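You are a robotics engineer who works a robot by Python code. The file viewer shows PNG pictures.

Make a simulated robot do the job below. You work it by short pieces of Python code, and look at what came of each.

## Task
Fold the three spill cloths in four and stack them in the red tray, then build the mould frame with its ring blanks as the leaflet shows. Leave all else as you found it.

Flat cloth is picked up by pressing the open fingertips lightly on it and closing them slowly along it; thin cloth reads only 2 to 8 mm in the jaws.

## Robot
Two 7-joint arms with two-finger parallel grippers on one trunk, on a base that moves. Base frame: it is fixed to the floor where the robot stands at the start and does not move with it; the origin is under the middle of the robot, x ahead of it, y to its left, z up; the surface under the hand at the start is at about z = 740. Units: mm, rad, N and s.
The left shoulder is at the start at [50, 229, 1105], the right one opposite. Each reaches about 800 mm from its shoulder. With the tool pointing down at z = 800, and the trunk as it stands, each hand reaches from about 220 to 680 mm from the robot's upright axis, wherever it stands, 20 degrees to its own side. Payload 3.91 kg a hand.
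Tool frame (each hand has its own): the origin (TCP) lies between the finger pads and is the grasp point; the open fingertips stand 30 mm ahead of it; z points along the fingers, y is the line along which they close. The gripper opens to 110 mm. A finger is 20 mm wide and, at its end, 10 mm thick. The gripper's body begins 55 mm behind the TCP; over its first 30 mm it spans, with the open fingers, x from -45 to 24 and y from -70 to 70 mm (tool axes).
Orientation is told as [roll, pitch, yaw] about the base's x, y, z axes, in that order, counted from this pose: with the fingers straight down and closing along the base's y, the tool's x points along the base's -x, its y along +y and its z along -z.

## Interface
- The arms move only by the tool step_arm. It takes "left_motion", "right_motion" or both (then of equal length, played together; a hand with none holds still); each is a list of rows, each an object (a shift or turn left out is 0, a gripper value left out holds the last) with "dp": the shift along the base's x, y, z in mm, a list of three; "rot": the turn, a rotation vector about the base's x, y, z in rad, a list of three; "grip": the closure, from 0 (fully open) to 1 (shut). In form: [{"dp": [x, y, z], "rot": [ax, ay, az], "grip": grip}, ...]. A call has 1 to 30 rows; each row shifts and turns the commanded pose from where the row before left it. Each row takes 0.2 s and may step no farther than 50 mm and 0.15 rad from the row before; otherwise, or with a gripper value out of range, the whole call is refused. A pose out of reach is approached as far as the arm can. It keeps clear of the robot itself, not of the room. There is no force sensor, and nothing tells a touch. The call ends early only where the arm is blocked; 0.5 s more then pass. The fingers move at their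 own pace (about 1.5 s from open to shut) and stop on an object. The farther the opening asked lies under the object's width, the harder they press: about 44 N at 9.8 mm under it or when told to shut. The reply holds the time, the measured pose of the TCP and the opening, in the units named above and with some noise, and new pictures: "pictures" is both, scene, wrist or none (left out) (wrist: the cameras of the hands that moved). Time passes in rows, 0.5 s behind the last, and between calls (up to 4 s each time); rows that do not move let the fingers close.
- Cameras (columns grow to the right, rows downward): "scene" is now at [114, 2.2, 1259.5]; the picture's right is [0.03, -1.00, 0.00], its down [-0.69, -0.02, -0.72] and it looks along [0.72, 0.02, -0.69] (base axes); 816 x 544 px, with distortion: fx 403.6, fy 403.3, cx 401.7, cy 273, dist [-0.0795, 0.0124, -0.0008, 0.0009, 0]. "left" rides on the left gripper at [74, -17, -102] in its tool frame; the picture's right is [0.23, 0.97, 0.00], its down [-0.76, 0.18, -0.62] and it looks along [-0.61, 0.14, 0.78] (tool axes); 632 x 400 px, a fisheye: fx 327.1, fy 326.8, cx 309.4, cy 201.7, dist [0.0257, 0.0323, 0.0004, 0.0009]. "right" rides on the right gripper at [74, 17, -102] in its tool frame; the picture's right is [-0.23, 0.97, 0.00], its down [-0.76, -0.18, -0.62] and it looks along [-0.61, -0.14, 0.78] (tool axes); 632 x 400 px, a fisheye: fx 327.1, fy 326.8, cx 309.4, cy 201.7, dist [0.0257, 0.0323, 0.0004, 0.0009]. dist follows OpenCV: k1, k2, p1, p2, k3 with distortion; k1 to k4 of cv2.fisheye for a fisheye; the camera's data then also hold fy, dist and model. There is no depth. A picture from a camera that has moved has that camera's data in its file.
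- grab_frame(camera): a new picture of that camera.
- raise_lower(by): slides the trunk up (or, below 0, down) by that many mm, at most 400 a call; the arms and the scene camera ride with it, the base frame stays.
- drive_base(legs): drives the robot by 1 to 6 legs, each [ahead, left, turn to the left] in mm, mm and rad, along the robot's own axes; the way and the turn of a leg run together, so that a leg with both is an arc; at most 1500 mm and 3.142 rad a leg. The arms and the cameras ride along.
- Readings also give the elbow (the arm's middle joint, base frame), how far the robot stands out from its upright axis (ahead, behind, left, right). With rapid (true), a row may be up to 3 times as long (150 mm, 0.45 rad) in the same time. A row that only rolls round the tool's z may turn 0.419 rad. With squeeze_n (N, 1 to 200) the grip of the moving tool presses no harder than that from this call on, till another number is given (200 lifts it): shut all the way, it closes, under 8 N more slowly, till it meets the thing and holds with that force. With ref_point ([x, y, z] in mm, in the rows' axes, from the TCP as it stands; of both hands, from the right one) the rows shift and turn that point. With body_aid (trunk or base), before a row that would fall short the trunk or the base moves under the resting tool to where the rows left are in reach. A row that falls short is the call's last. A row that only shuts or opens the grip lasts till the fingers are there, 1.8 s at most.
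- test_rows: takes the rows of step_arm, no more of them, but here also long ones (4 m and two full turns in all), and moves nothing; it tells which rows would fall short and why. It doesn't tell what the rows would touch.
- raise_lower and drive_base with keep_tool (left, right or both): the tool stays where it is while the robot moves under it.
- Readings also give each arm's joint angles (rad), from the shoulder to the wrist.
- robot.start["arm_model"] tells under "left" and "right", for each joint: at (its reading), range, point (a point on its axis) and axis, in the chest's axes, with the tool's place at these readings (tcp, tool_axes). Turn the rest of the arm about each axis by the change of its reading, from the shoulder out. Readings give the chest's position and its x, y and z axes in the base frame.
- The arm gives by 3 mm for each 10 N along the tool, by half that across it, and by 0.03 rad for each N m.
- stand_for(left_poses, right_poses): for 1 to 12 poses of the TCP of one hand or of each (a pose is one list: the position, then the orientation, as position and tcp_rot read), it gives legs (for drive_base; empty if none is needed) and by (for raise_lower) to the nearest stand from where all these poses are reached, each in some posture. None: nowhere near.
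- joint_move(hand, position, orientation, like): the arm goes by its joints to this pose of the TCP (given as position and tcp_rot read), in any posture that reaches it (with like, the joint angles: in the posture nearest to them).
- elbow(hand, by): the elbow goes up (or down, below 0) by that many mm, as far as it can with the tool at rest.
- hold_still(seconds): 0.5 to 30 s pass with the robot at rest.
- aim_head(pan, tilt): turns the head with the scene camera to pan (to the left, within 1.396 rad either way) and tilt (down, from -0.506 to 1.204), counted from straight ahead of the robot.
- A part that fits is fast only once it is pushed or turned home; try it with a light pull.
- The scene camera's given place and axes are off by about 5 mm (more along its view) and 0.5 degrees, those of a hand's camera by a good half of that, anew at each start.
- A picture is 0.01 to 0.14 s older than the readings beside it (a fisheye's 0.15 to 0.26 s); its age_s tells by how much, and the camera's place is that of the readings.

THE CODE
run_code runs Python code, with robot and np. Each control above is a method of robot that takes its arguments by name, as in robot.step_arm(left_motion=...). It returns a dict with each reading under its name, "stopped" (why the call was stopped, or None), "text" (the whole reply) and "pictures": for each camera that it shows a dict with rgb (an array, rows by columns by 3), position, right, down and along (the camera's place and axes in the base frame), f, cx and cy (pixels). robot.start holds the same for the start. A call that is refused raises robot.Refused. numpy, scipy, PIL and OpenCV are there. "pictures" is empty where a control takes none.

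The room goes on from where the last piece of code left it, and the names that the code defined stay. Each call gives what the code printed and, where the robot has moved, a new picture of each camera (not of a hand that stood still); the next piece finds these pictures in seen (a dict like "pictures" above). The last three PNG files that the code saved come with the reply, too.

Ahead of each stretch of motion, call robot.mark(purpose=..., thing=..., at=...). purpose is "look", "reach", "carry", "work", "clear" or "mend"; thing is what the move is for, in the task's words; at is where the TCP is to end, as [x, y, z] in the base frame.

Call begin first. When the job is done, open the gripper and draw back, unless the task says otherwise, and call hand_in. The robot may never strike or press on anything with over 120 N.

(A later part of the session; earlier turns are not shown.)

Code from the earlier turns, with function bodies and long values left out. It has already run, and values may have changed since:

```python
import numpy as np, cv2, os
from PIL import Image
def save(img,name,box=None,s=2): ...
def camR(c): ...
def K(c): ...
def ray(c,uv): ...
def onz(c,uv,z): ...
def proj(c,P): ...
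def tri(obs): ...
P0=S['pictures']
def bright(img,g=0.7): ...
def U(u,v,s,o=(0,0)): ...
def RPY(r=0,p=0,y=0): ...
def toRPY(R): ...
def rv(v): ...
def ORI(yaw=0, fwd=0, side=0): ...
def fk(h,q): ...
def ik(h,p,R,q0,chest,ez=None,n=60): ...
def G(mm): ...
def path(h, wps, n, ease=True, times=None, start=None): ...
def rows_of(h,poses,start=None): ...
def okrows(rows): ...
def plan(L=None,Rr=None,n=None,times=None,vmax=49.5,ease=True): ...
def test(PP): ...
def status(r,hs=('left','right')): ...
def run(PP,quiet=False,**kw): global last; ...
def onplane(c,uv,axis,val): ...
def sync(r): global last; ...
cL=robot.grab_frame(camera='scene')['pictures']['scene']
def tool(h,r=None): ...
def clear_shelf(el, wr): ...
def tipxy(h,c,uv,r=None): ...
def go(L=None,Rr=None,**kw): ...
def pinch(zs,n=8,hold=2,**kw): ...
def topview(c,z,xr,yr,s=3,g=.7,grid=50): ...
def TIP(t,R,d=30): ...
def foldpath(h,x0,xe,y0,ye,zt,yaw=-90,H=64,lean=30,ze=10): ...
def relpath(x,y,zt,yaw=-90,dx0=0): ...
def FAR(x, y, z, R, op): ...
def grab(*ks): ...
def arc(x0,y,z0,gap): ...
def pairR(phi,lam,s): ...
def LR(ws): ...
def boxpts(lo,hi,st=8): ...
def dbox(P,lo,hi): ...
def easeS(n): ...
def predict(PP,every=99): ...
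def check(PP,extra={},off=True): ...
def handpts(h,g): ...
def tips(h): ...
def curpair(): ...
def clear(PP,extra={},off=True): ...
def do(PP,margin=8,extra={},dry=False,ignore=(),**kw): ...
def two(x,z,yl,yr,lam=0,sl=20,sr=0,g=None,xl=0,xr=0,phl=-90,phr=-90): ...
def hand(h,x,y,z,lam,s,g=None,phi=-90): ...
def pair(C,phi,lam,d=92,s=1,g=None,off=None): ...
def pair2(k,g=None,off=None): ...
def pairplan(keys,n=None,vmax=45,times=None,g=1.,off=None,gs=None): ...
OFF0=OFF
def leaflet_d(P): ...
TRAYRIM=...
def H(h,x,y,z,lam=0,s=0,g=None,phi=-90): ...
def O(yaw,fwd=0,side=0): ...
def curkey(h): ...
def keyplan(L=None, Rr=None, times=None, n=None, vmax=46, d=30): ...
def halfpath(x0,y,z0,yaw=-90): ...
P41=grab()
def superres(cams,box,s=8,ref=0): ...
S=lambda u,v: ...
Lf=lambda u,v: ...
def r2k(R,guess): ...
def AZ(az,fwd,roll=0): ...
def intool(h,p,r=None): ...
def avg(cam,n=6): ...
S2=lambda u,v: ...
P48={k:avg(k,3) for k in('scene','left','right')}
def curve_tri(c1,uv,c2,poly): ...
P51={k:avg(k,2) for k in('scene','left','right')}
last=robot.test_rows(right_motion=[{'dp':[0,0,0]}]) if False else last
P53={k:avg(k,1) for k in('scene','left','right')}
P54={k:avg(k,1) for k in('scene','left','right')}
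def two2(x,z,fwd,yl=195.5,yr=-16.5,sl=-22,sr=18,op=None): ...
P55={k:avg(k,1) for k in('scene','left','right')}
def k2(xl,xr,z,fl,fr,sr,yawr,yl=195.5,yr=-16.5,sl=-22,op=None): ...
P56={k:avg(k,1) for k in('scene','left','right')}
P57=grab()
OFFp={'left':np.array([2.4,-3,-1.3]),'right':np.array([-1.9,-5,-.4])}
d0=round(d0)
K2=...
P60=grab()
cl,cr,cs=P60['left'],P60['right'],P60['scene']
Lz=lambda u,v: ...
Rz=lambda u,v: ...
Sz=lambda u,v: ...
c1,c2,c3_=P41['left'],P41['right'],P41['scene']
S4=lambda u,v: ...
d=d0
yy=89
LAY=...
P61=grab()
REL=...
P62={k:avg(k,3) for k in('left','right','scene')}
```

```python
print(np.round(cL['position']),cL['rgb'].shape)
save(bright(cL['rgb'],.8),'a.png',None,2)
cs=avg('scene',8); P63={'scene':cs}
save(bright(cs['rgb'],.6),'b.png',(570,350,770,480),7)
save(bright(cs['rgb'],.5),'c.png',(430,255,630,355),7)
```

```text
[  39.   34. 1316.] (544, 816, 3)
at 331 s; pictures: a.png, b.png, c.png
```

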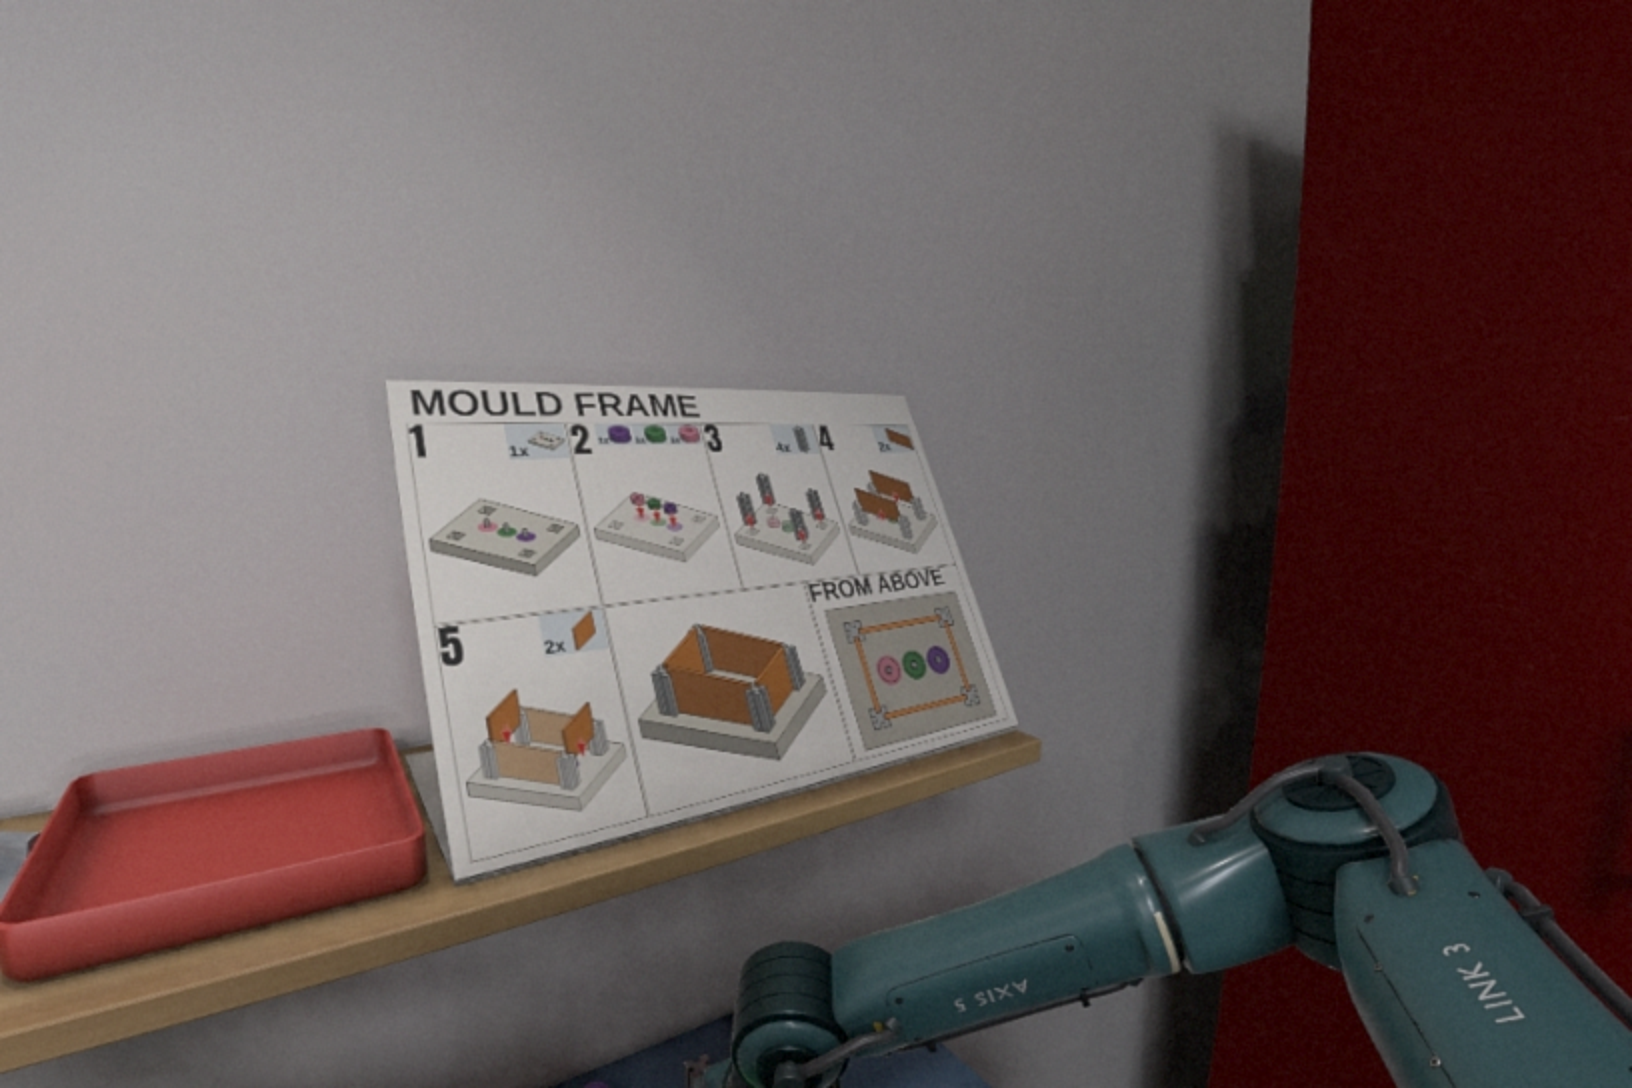

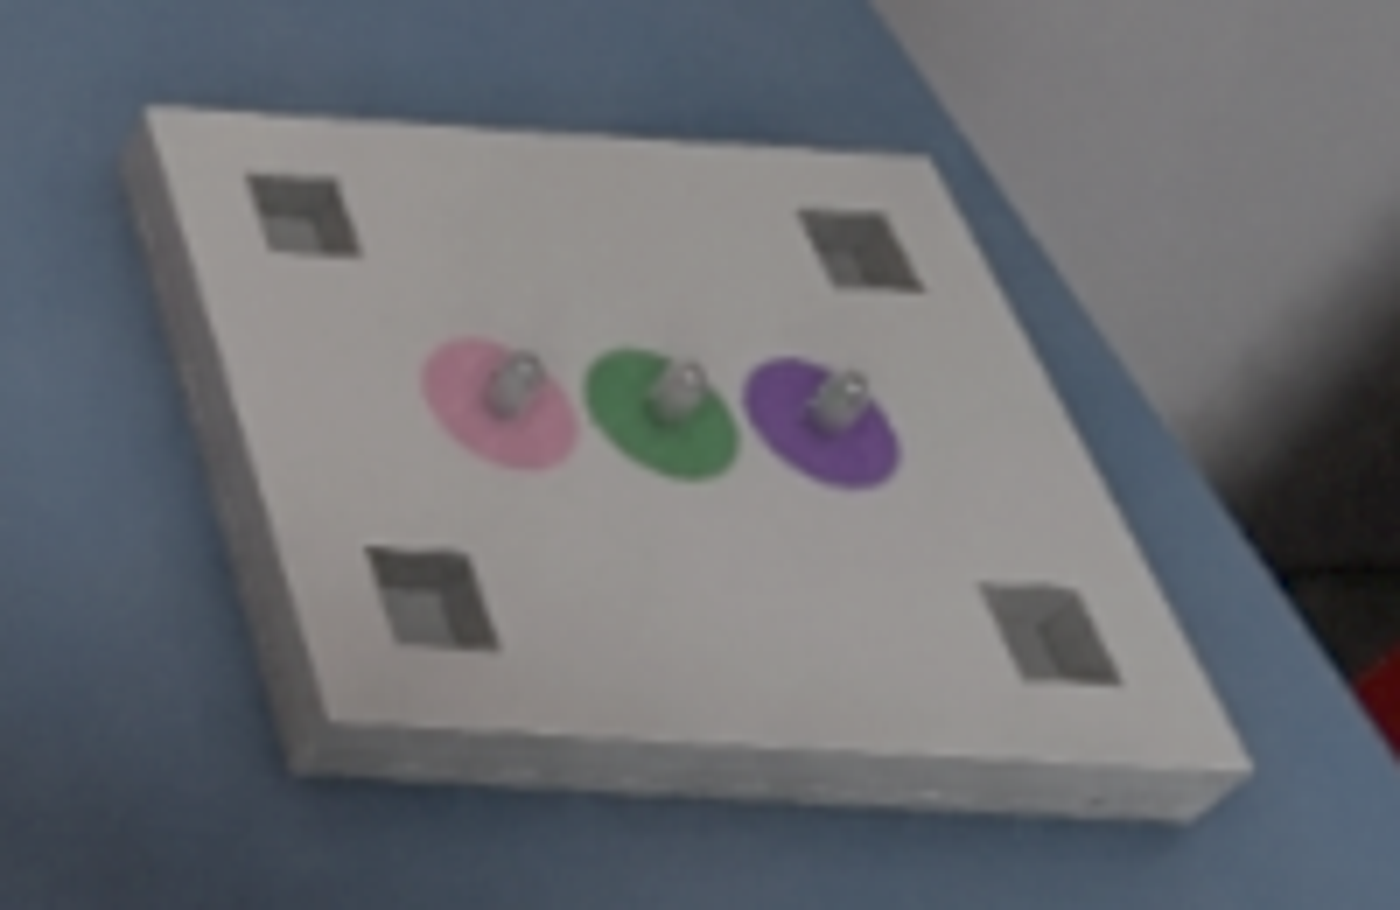

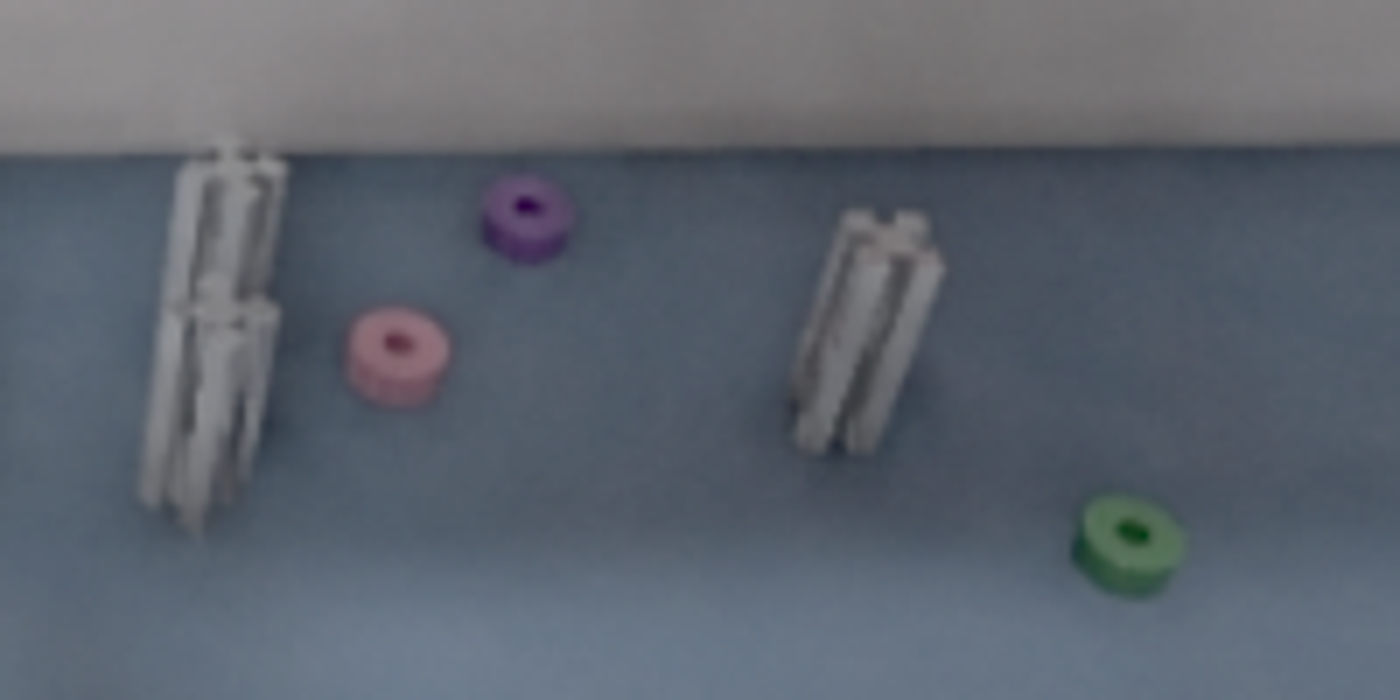

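```python
save(bright(cL['rgb'],.8),'a.png',(195,185,515,445),5)
save(bright(P55['right']['rgb'],.55),'b.png',(100,0,300,240),5.5)
save(bright(cs['rgb'],.7),'c.png',(590,25,816,170),6)
```

```text
at 331 s; pictures: a.png, b.png, c.png
```

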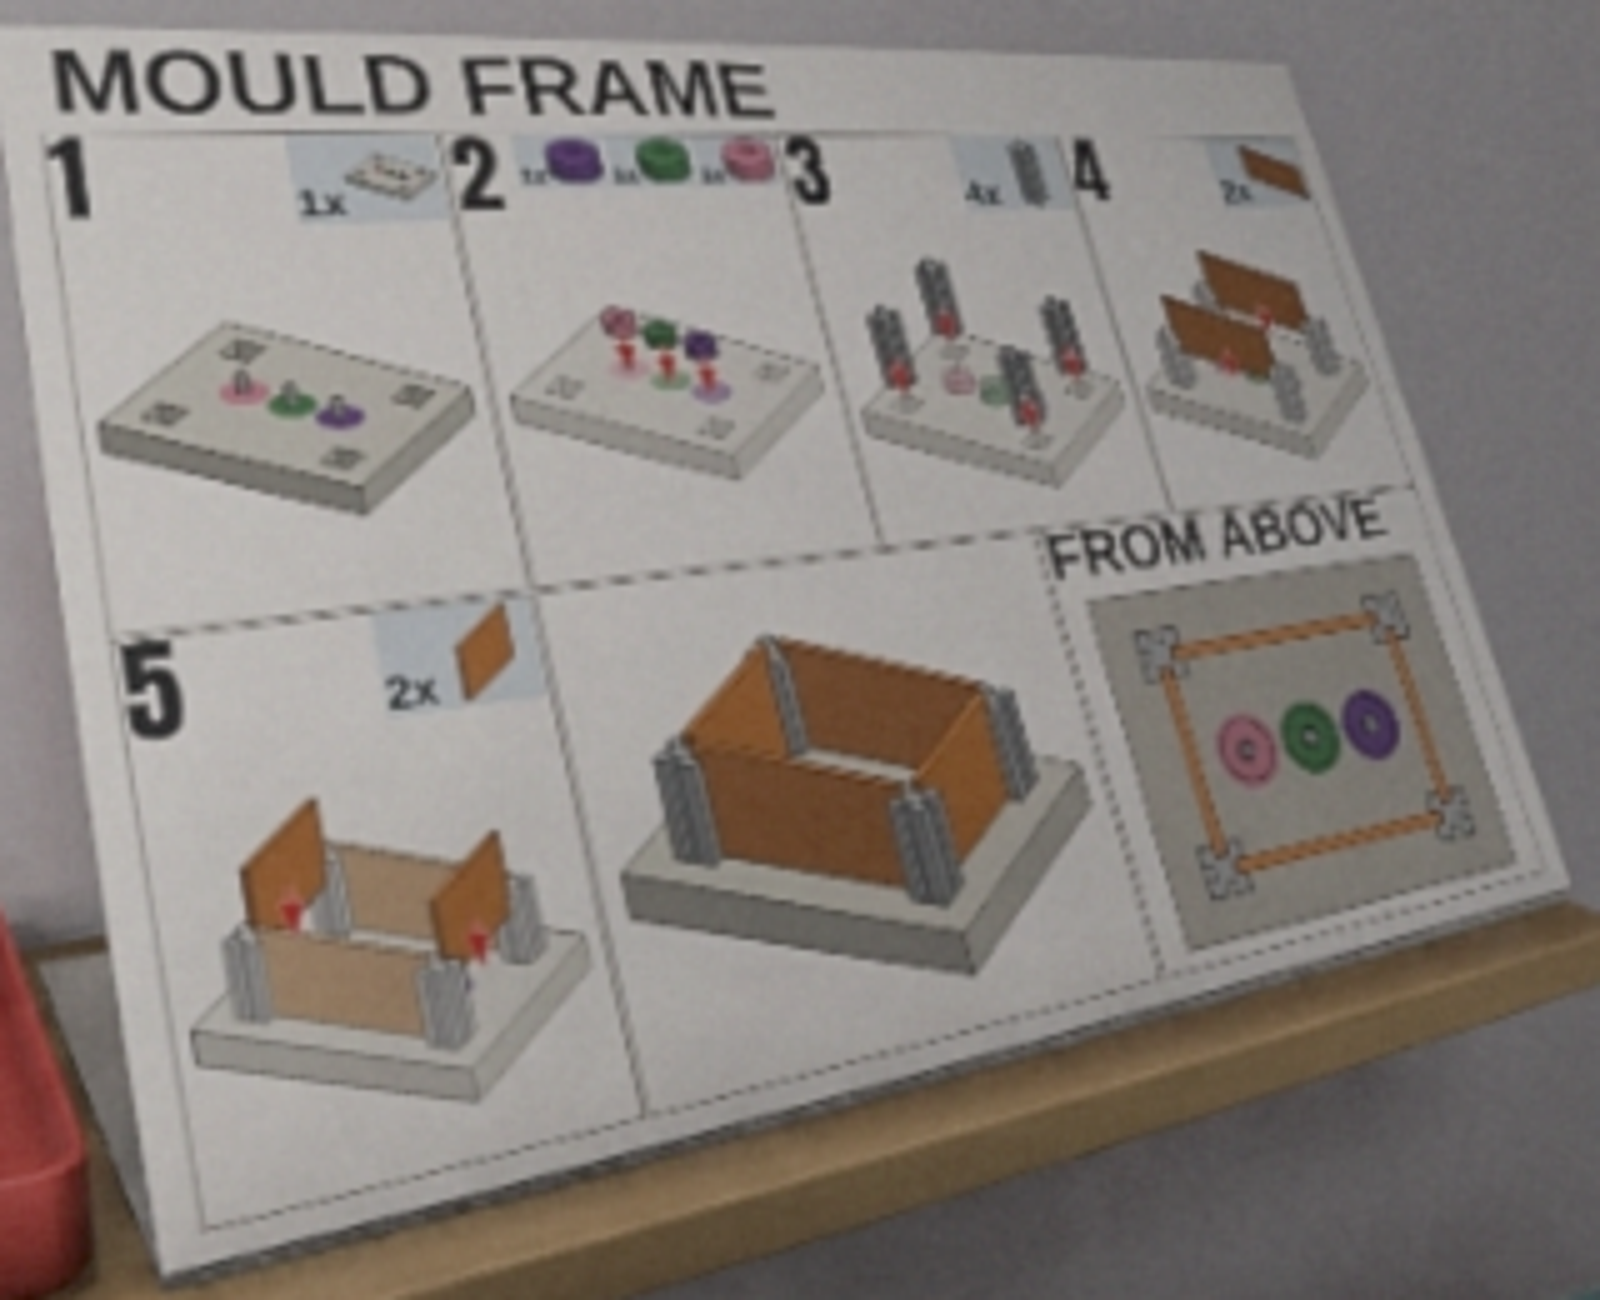

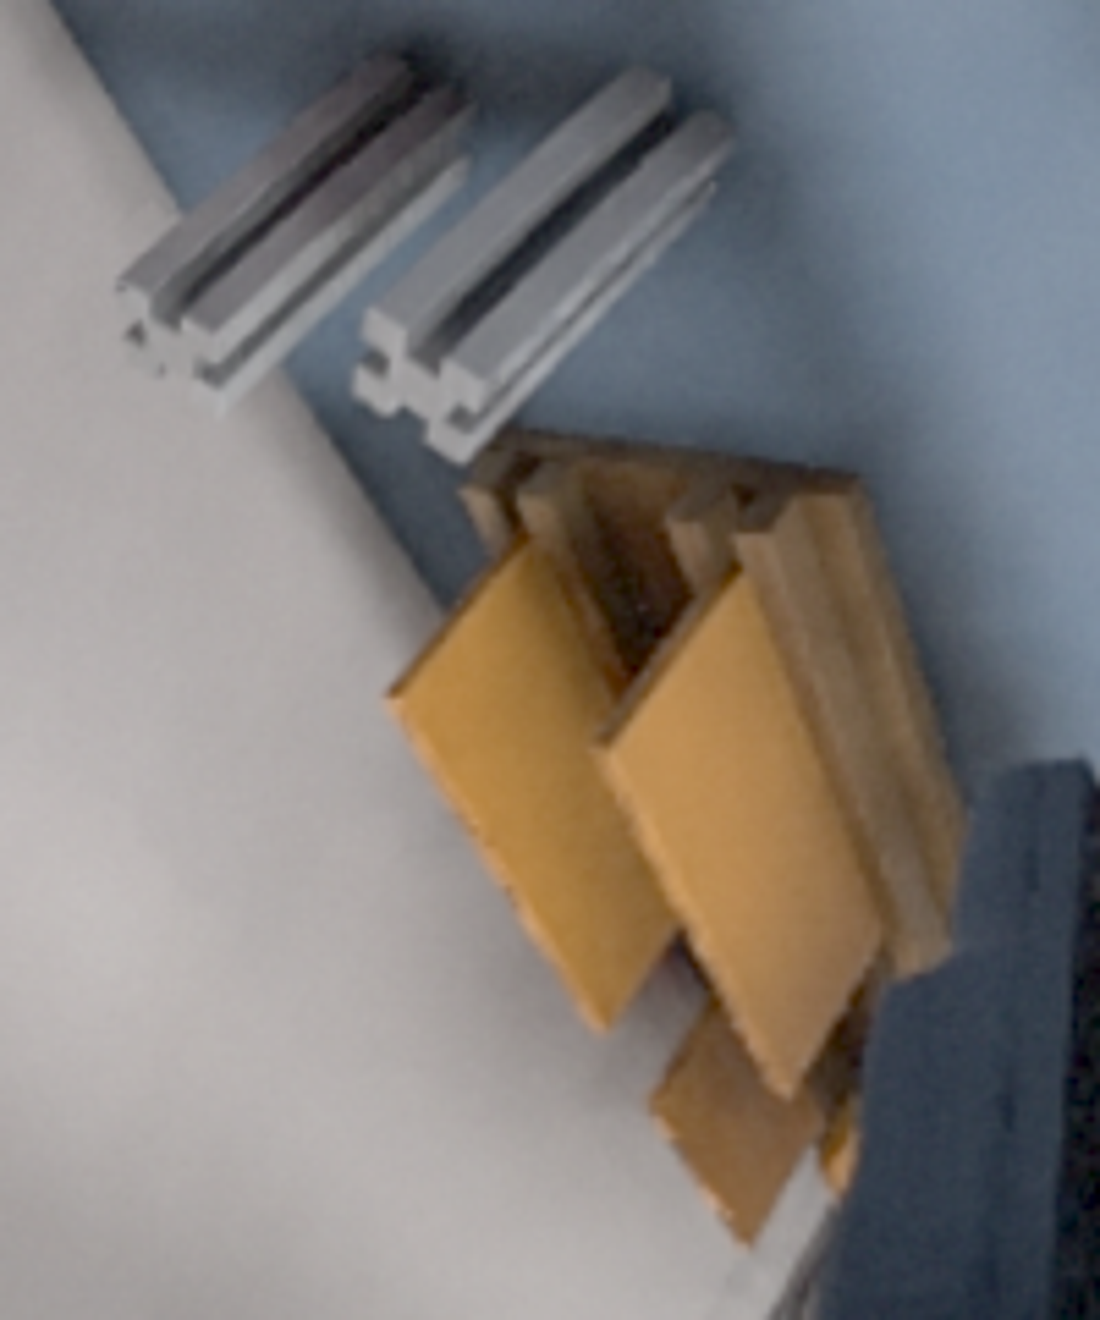

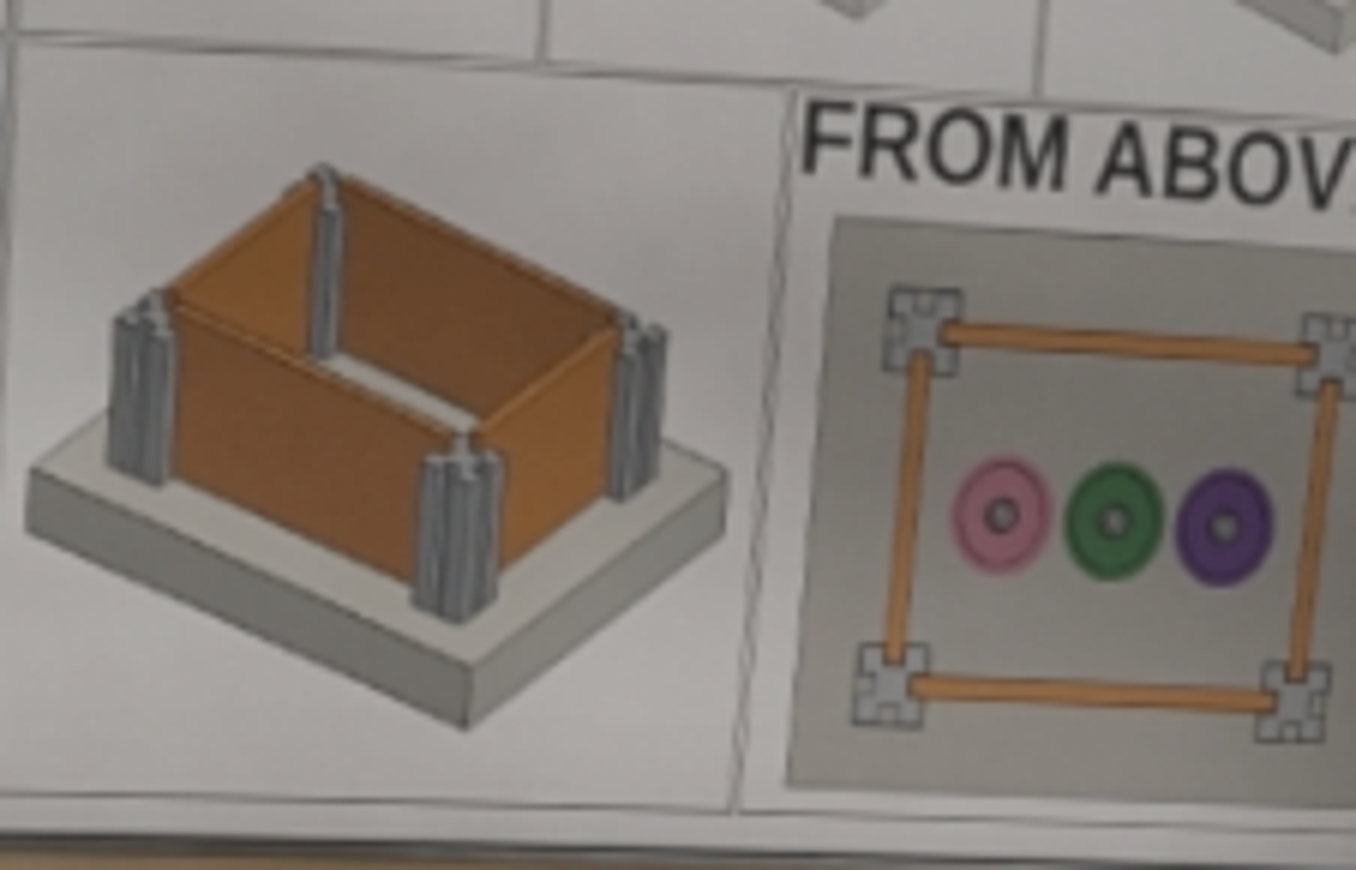

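```python
print(last['text'])
print({k:v for k,v in last.items() if k not in('text','pictures')}.keys())
Image.fromarray(topview(cs,759,(245,440),(-415,-190),s=5,grid=25,g=.6)).save('a.png')
# rectified plan from the leaflet
c=cL; src=np.float32([U(*q,5,(195,185)) for q in((1087,600),(1417,553),(1517,860),(1187,950))])
H=cv2.getPerspectiveTransform(src,np.float32([[0,0],[900,0],[900,720],[0,720]])+40)
Image.fromarray(cv2.warpPerspective(bright(c['rgb'],.8),H,(980,800),flags=cv2.INTER_CUBIC)).save('b.png')
```

```text
clock: 330.9
left_position: [391.3, 157.8, 1224.8]
left_tcp_rot: [0.733, -0.181, -1.73]
left_opening: 24.6
left_joint angles: [1.977, 0.564, -1.173, 1.822, 1.456, -1.627, -0.377]
left_elbow: [224.1, 462.9, 1219.8]
right_position: [385.0, 18.6, 1225.4]
right_tcp_rot: [-0.719, -0.024, 1.599]
right_opening: 24.7
right_joint angles: [2.604, 0.438, -1.916, 1.773, -1.312, 1.283, 2.817]
right_elbow: [130.9, -258.8, 1350.0]
left joints allow a turn about the tool's z of: [2.618, -3.491]
right joints allow a turn about the tool's z of: [0.175, -5.76]
trunk travel left (down, up): [-325.0, 178.0]
robot x, y, heading: [-70.5, 80.8, -0.004]
stands out: [500.0, 300.0, 440.0, 410.0]
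chest position: [-72.5, 83.9, 1105.2]
chest axes: [[1.0, 0.0001, 0.0], [-0.0001, 1.0, 0.0001], [0.0, -0.0001, 1.0]]
head pan, tilt: [-0.002, 0.7]
dict_keys(['stopped', 'clock', 'left_position', 'left_tcp_rot', 'left_opening', 'left_joint angles', 'left_elbow', 'right_position', 'right_tcp_rot', 'right_opening', 'right_joint angles', 'right_elbow', "left joints allow a turn about the tool's z of", "right joints allow a turn about the tool's z of", 'trunk travel left (down, up)', 'robot x, y, heading', 'stands out', 'chest position', 'chest axes', 'head pan, tilt'])
at 331 s; pictures: a.png, b.png
```

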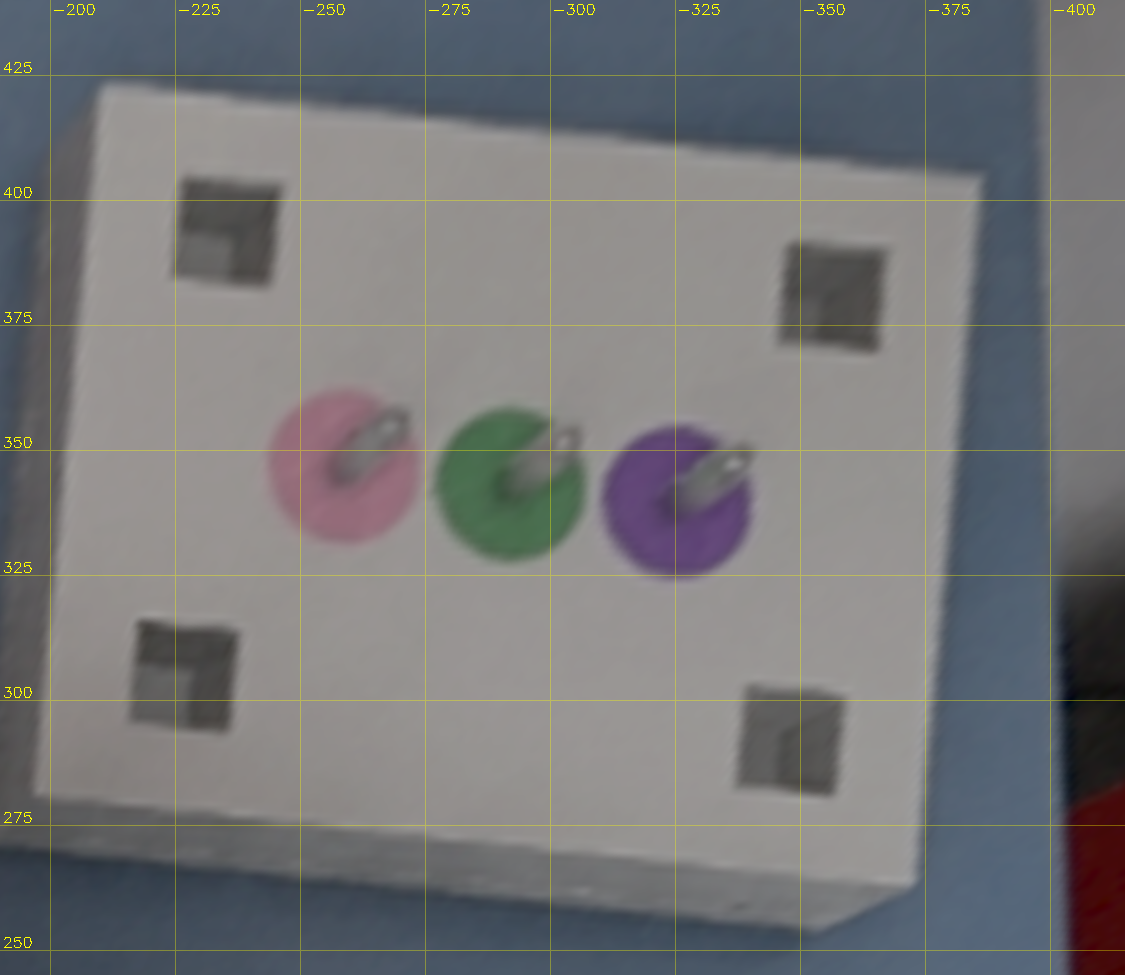

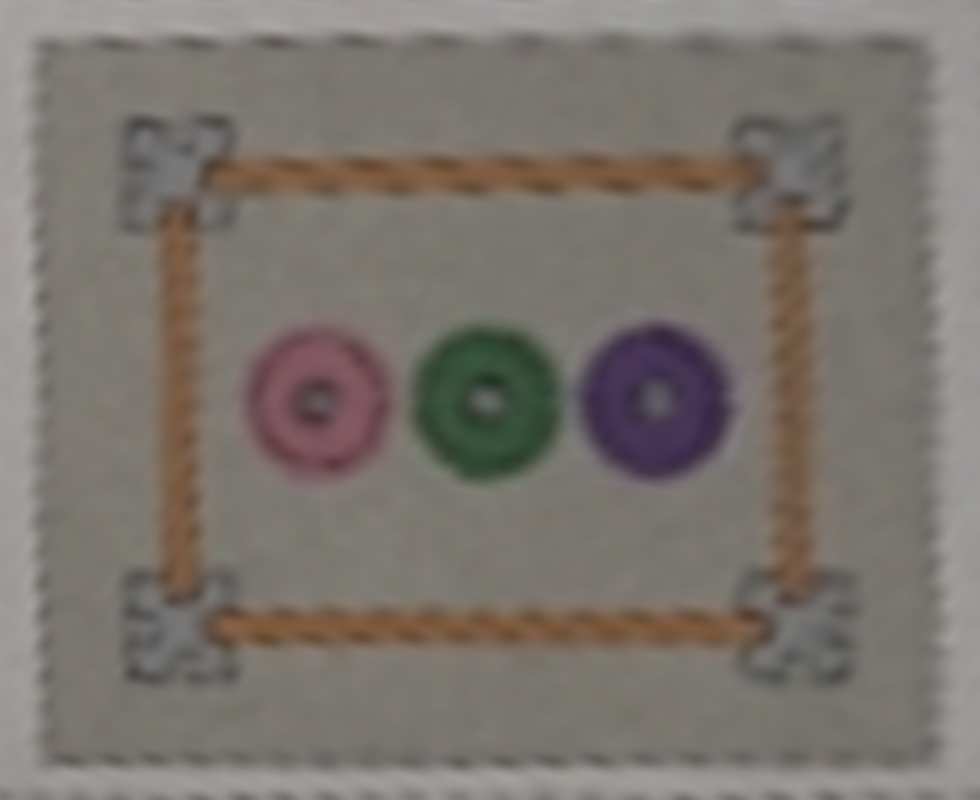

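```python
c=P54['left']; print('red floor line',onz(c,(140,107),0),onz(c,(238,110),0))
print('red in scene',onz(cs,(735,447),0),onz(cs,(816,405),0),onz(cs,(745,544),0))
print('wheel L',onz(P51['left'],(487,88),150),onz(P51['left'],(487,88),50),onz(P51['left'],(510,90),100),'wheel R',onz(P54['left'],(205,10),100), onz(P54['right'],(425,20),100))
print(robot.start['text'][:1500] if 'text' in robot.start else robot.start.keys())
save(bright(P54['left']['rgb'],.6),'a.png',None,2); save(bright(P56['right']['rgb'],.5),'b.png',None,2)
save(bright(P0['right']['rgb'],.6),'c.png',None,2)
```

```text
red floor line [-298.3 -917.     0. ] [ 199.2 -901.7    0. ]
red in scene [  635.6 -1036.3     0. ] [  778.5 -1460.      0. ] [ 347.8 -890.6    0. ]
wheel L [ 81.2 278.3 150. ] [ 63.6 295.7  50. ] [ -4.7 280.4 100. ] wheel R [  70.5 -295.2  100. ] [ 39.1 436.3 100. ]
clock: 0.0
left_position: [367.6, 200.9, 1237.9]
left_tcp_rot: [-0.003, 0.0, 0.004]
left_opening: 110.0
left_joint angles: [2.41, 0.723, -1.634, 1.6, 2.257, -2.014, 1.023]
left_elbow: [215.1, 419.0, 1287.0]
right_position: [339.1, -90.0, 1201.6]
right_tcp_rot: [0.0, 0.007, 0.005]
right_opening: 110.0
right_joint angles: [2.114, 0.476, -1.267, 1.707, -0.955, 1.998, -1.698]
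right_elbow: [289.9, -354.0, 1256.8]
trunk travel left (down, up): [-325.0, 178.0]
robot x, y, heading: [3.4, 1.4, 0.001]
stands out: [410.0, 300.0, 480.0, 420.0]
chest position: [-0.1, -0.1, 1105.0]
chest axes: [[1.0, 0.0, 0.0], [0.0, 1.0, 0.0], [0.0, 0.0, 1.0]]
head pan, tilt: [0.024, 0.766]
at 331 s; pictures: a.png, b.png, c.png
```

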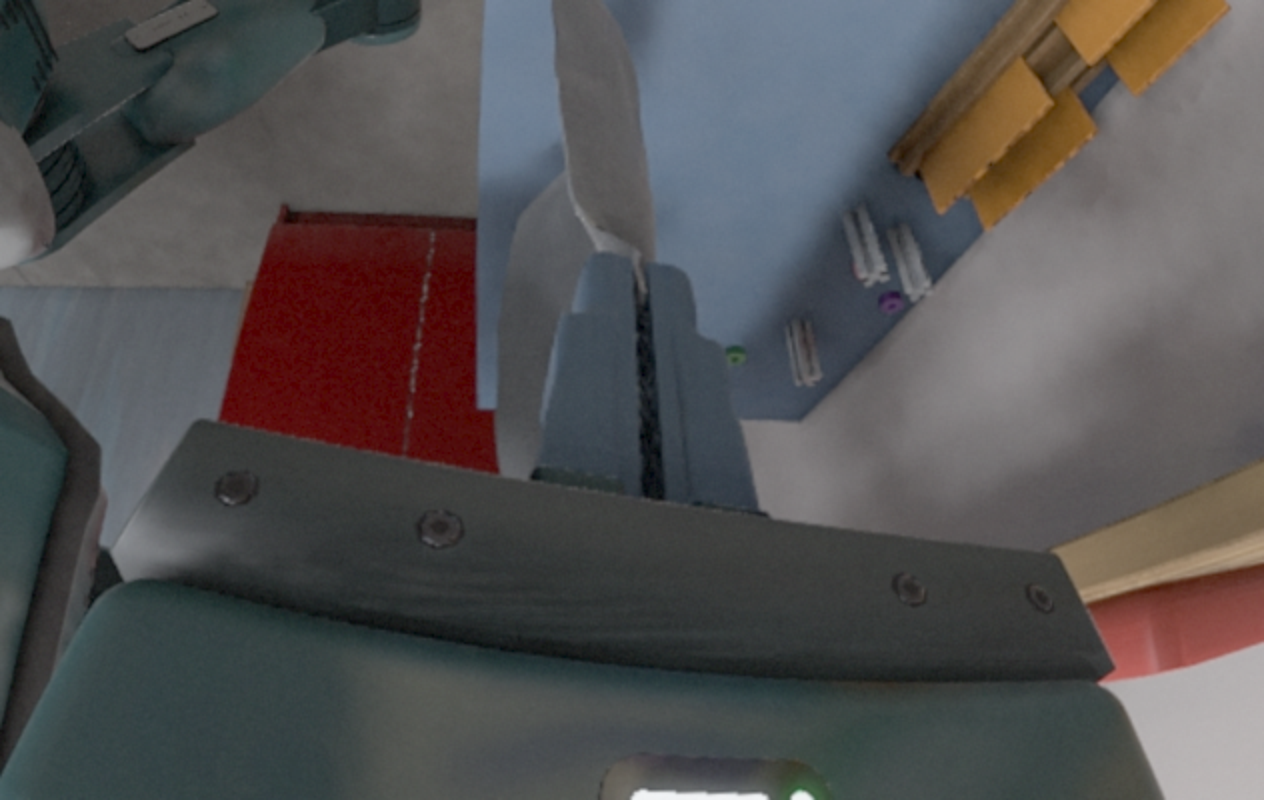

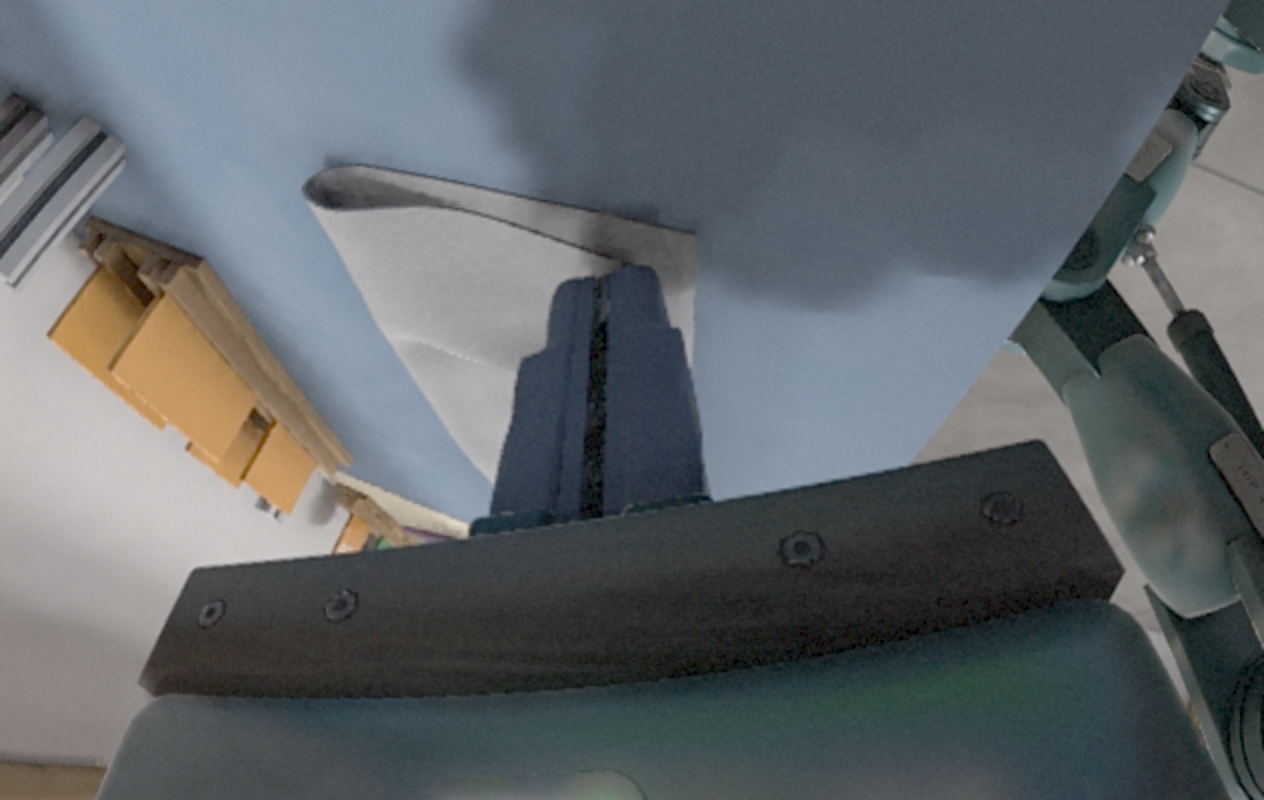

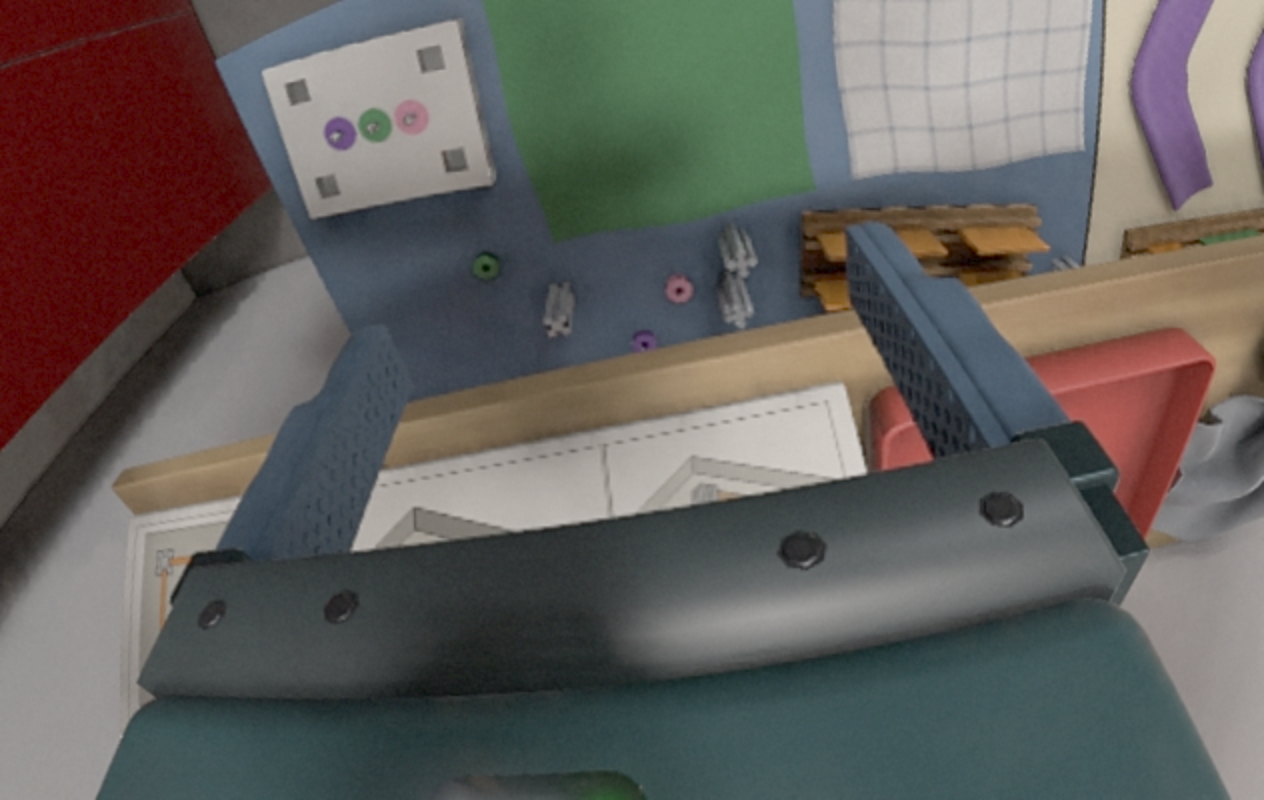

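```python
save(bright(cs['rgb'],.5),'a.png',(240,245,480,345),6)
save(bright(P56['left']['rgb'],.55),'b.png',(390,0,632,260),4.5)
save(bright(P53['right']['rgb'],.55),'c.png',(0,0,260,300),4)
```

```text
at 331 s; pictures: a.png, b.png, c.png
```

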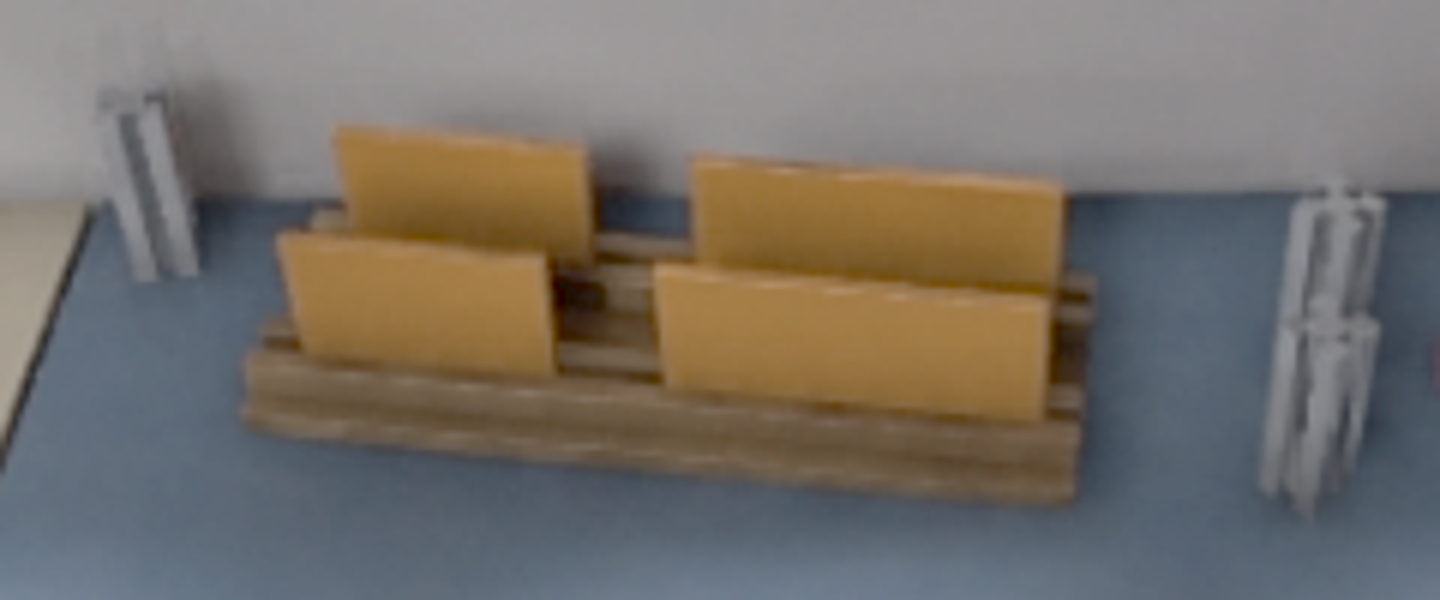

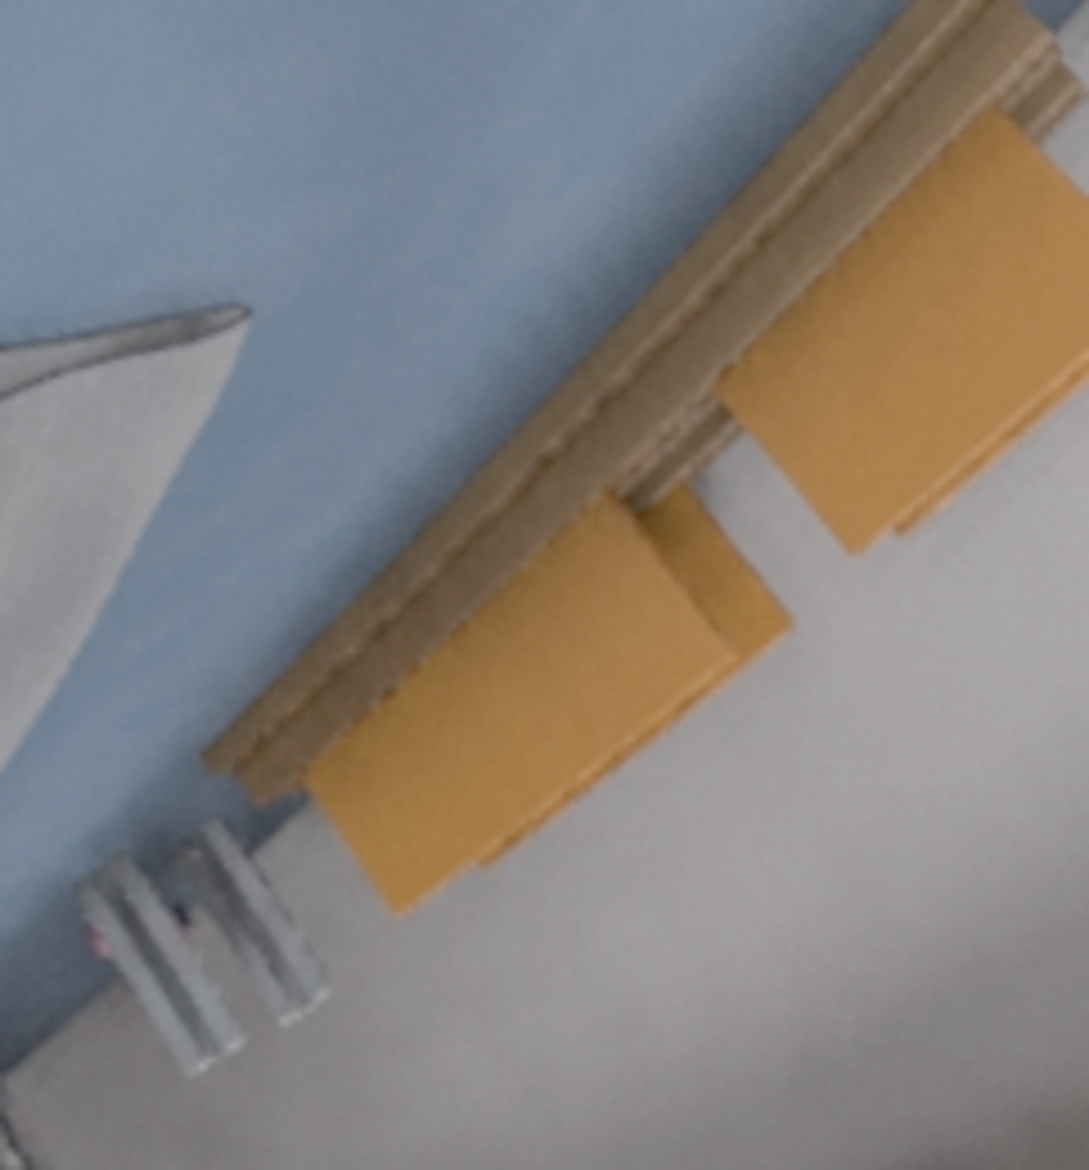

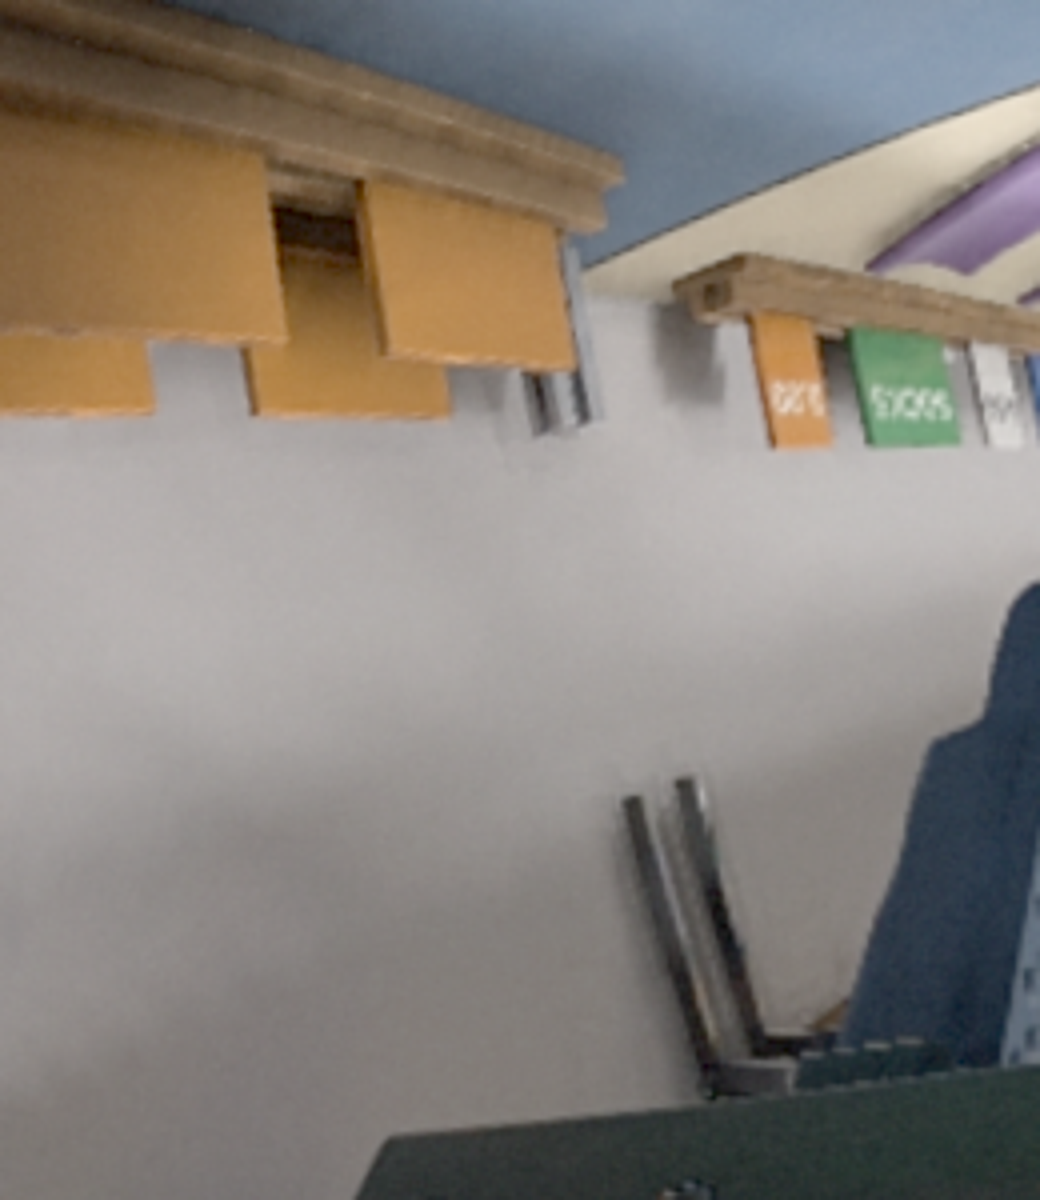

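```python
Sa=lambda u,v:(cs,U(u,v,6,(240,245))); Lb=lambda u,v:(P56['left'],U(u,v,4.5,(390,0))); Rc=lambda u,v:(P53['right'],U(u,v,4,(0,0))); Rd=lambda u,v:(P55['right'],U(u,v,5.5,(100,0)))
for nm,o in(('nearlong R',[Sa(1050,295),Lb(400,915),Rd(603,752)]),('nearlong L',[Sa(654,264),Lb(735,655),Rc(287,345),Rd(790,1098)]),('farlong R',[Sa(1063,182),Lb(487,867),Rd(392,700)]),('farlong L',[Sa(690,157),Lb(795,625),Rc(153,412),Rd(605,1033)]),
 ('nearshort R',[Sa(548,253),Lb(855,555),Rc(388,358)]),('nearshort L',[Sa(279,233),Rc(575,370)]),('farshort R',[Sa(586,143),Lb(903,535),Rc(255,415),Rd(652,1105)]),('farshort L',[Sa(333,127),Rc(452,417),Rd(745,1247)]),
 ('rack FR',[Sa(1075,503),Lb(203,757),Rd(860,474)]),('post4 top',[Sa(132,97),Rc(565,430)])):
    print(nm,*tri(o))
print('wall',[np.round(onz(cs,U(u,v,6,(240,245)),740)) for u,v in((95,205),(230,200),(640,197),(1180,193))],onz(cs,U(700,151,7,(430,255)),740), onz(*Lb(5,1072),741),onz(*Rd(170,185),740),onz(*Rd(440,605),740),onz(*Rc(583,270),740))
print('post4 base',onz(*Sa(133,280),740),onz(*Sa(198,275),740))
Sb=lambda u,v:(cs,U(u,v,7,(430,255)))
for nm,q in(('purple',(528,206)),('pink',(398,343)),('green',(1133,532))): print(nm,onz(*Sb(*q),752))
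print('post A base',onz(*Sb(195,537),740),onz(*Sb(141,497),740),'top',tri([Sb(222,313),Rd(425,390)]),'B',tri([Sb(232,165),Rd(175,345)]))
print('post C base',onz(*Sb(798,450),740),onz(*Sb(872,453),740))
print('bracket',tri([Rc(633,797),(P48['right'],U(213,315,3.3,(40,0)))]),tri([Rc(686,780),(P48['right'],U(250,332,3.3,(40,0)))]))
```

```text
nearlong R [543.7  61.2 798.6] [0.5, 0.3, 0.3]
nearlong L [554.4 172.1 801.1] [2.1, 0.7, 2.7, 1.6]
farlong R [594.1  55.3 798.4] [1.0, 0.7, 0.8]
farlong L [605.1 165.7 800.1] [2.8, 1.2, 3.1, 1.0]
nearshort R [559.8 204.1 801.8] [1.2, 0.3, 1.1]
nearshort L [570.4 285.3 800.1] [1.0, 1.0]
farshort R [609.6 198.6 800.7] [1.7, 1.1, 2.4, 1.7]
farshort L [620.  279.2 799.6] [1.0, 1.5, 0.5]
rack FR [523.3  53.1 735. ] [0.3, 2.1, 2.1]
post4 top [633.6 345.5 801.1] [1.2, 1.2]
wall [array([651., 377., 740.]), array([654., 332., 740.]), array([655., 194., 740.]), array([657.,  14., 740.])] [ 658.4 -174.7  740. ] [ 609.7 -231.1  741. ] [654.5 -27.4 740. ] [654.1  90.6 740. ] [629.5 366.2 740. ]
post4 base [613.9 354.4 740. ] [616.4 333.6 740. ]
purple [ 621.2 -115.3  752. ]
pink [567.8 -70.7 752. ]
green [ 500.3 -241.9  752. ]
post A base [511.9 -13.  740. ] [525.3  -0.9 740. ] top (array([534.1, -17. , 796.7]), [1.0, 1.0]) B (array([591. , -26.3, 794.2]), [0.8, 0.8])
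post C base [ 540.2 -171.5  740. ] [ 538.9 -190.5  740. ]
bracket (array([650.7, 352.4, 940. ]), [0.3, 0.3]) (array([645. , 379.2, 940.8]), [0.7, 0.7])
at 331 s; pictures: none, as the robot has not moved
```

```python
def totool(c,h,uv,axis,val,r):
    p=np.array(r[h+'_position']); R=RPY(*r[h+'_tcp_rot'])
    o=R.T@(np.array(c['position'])-p); dd=R.T@ray(c,uv)[0]; return o+dd*(val-o[axis])/dd[axis]
c=P62['left']
for uv in((99,210),(528,277),(56,275),(557,335)): print(uv,totool(c,'left',uv,2,-55,last),totool(c,'left',uv,0,24,last))
save(bright(P48['left']['rgb'],.7),'a.png',(150,100,270,250),8)
save(bright(P57['scene']['rgb'],.6),'b.png',(320,330,460,470),8)
save(bright(P56['scene']['rgb'],.6),'c.png',(200,370,340,520),8)
```

```text
(99, 210) [ 23.3 -53.6 -55. ] [ 24.  -53.1 -55.7]
(528, 277) [ 23.6  56.8 -55. ] [ 24.   56.2 -55.4]
(56, 275) [ -8.3 -76.4 -55. ] [ 24.  -53.3 -74. ]
(557, 335) [ -9.  105.2 -55. ] [ 24.   55.9 -74.3]
at 331 s; pictures: a.png, b.png, c.png
```

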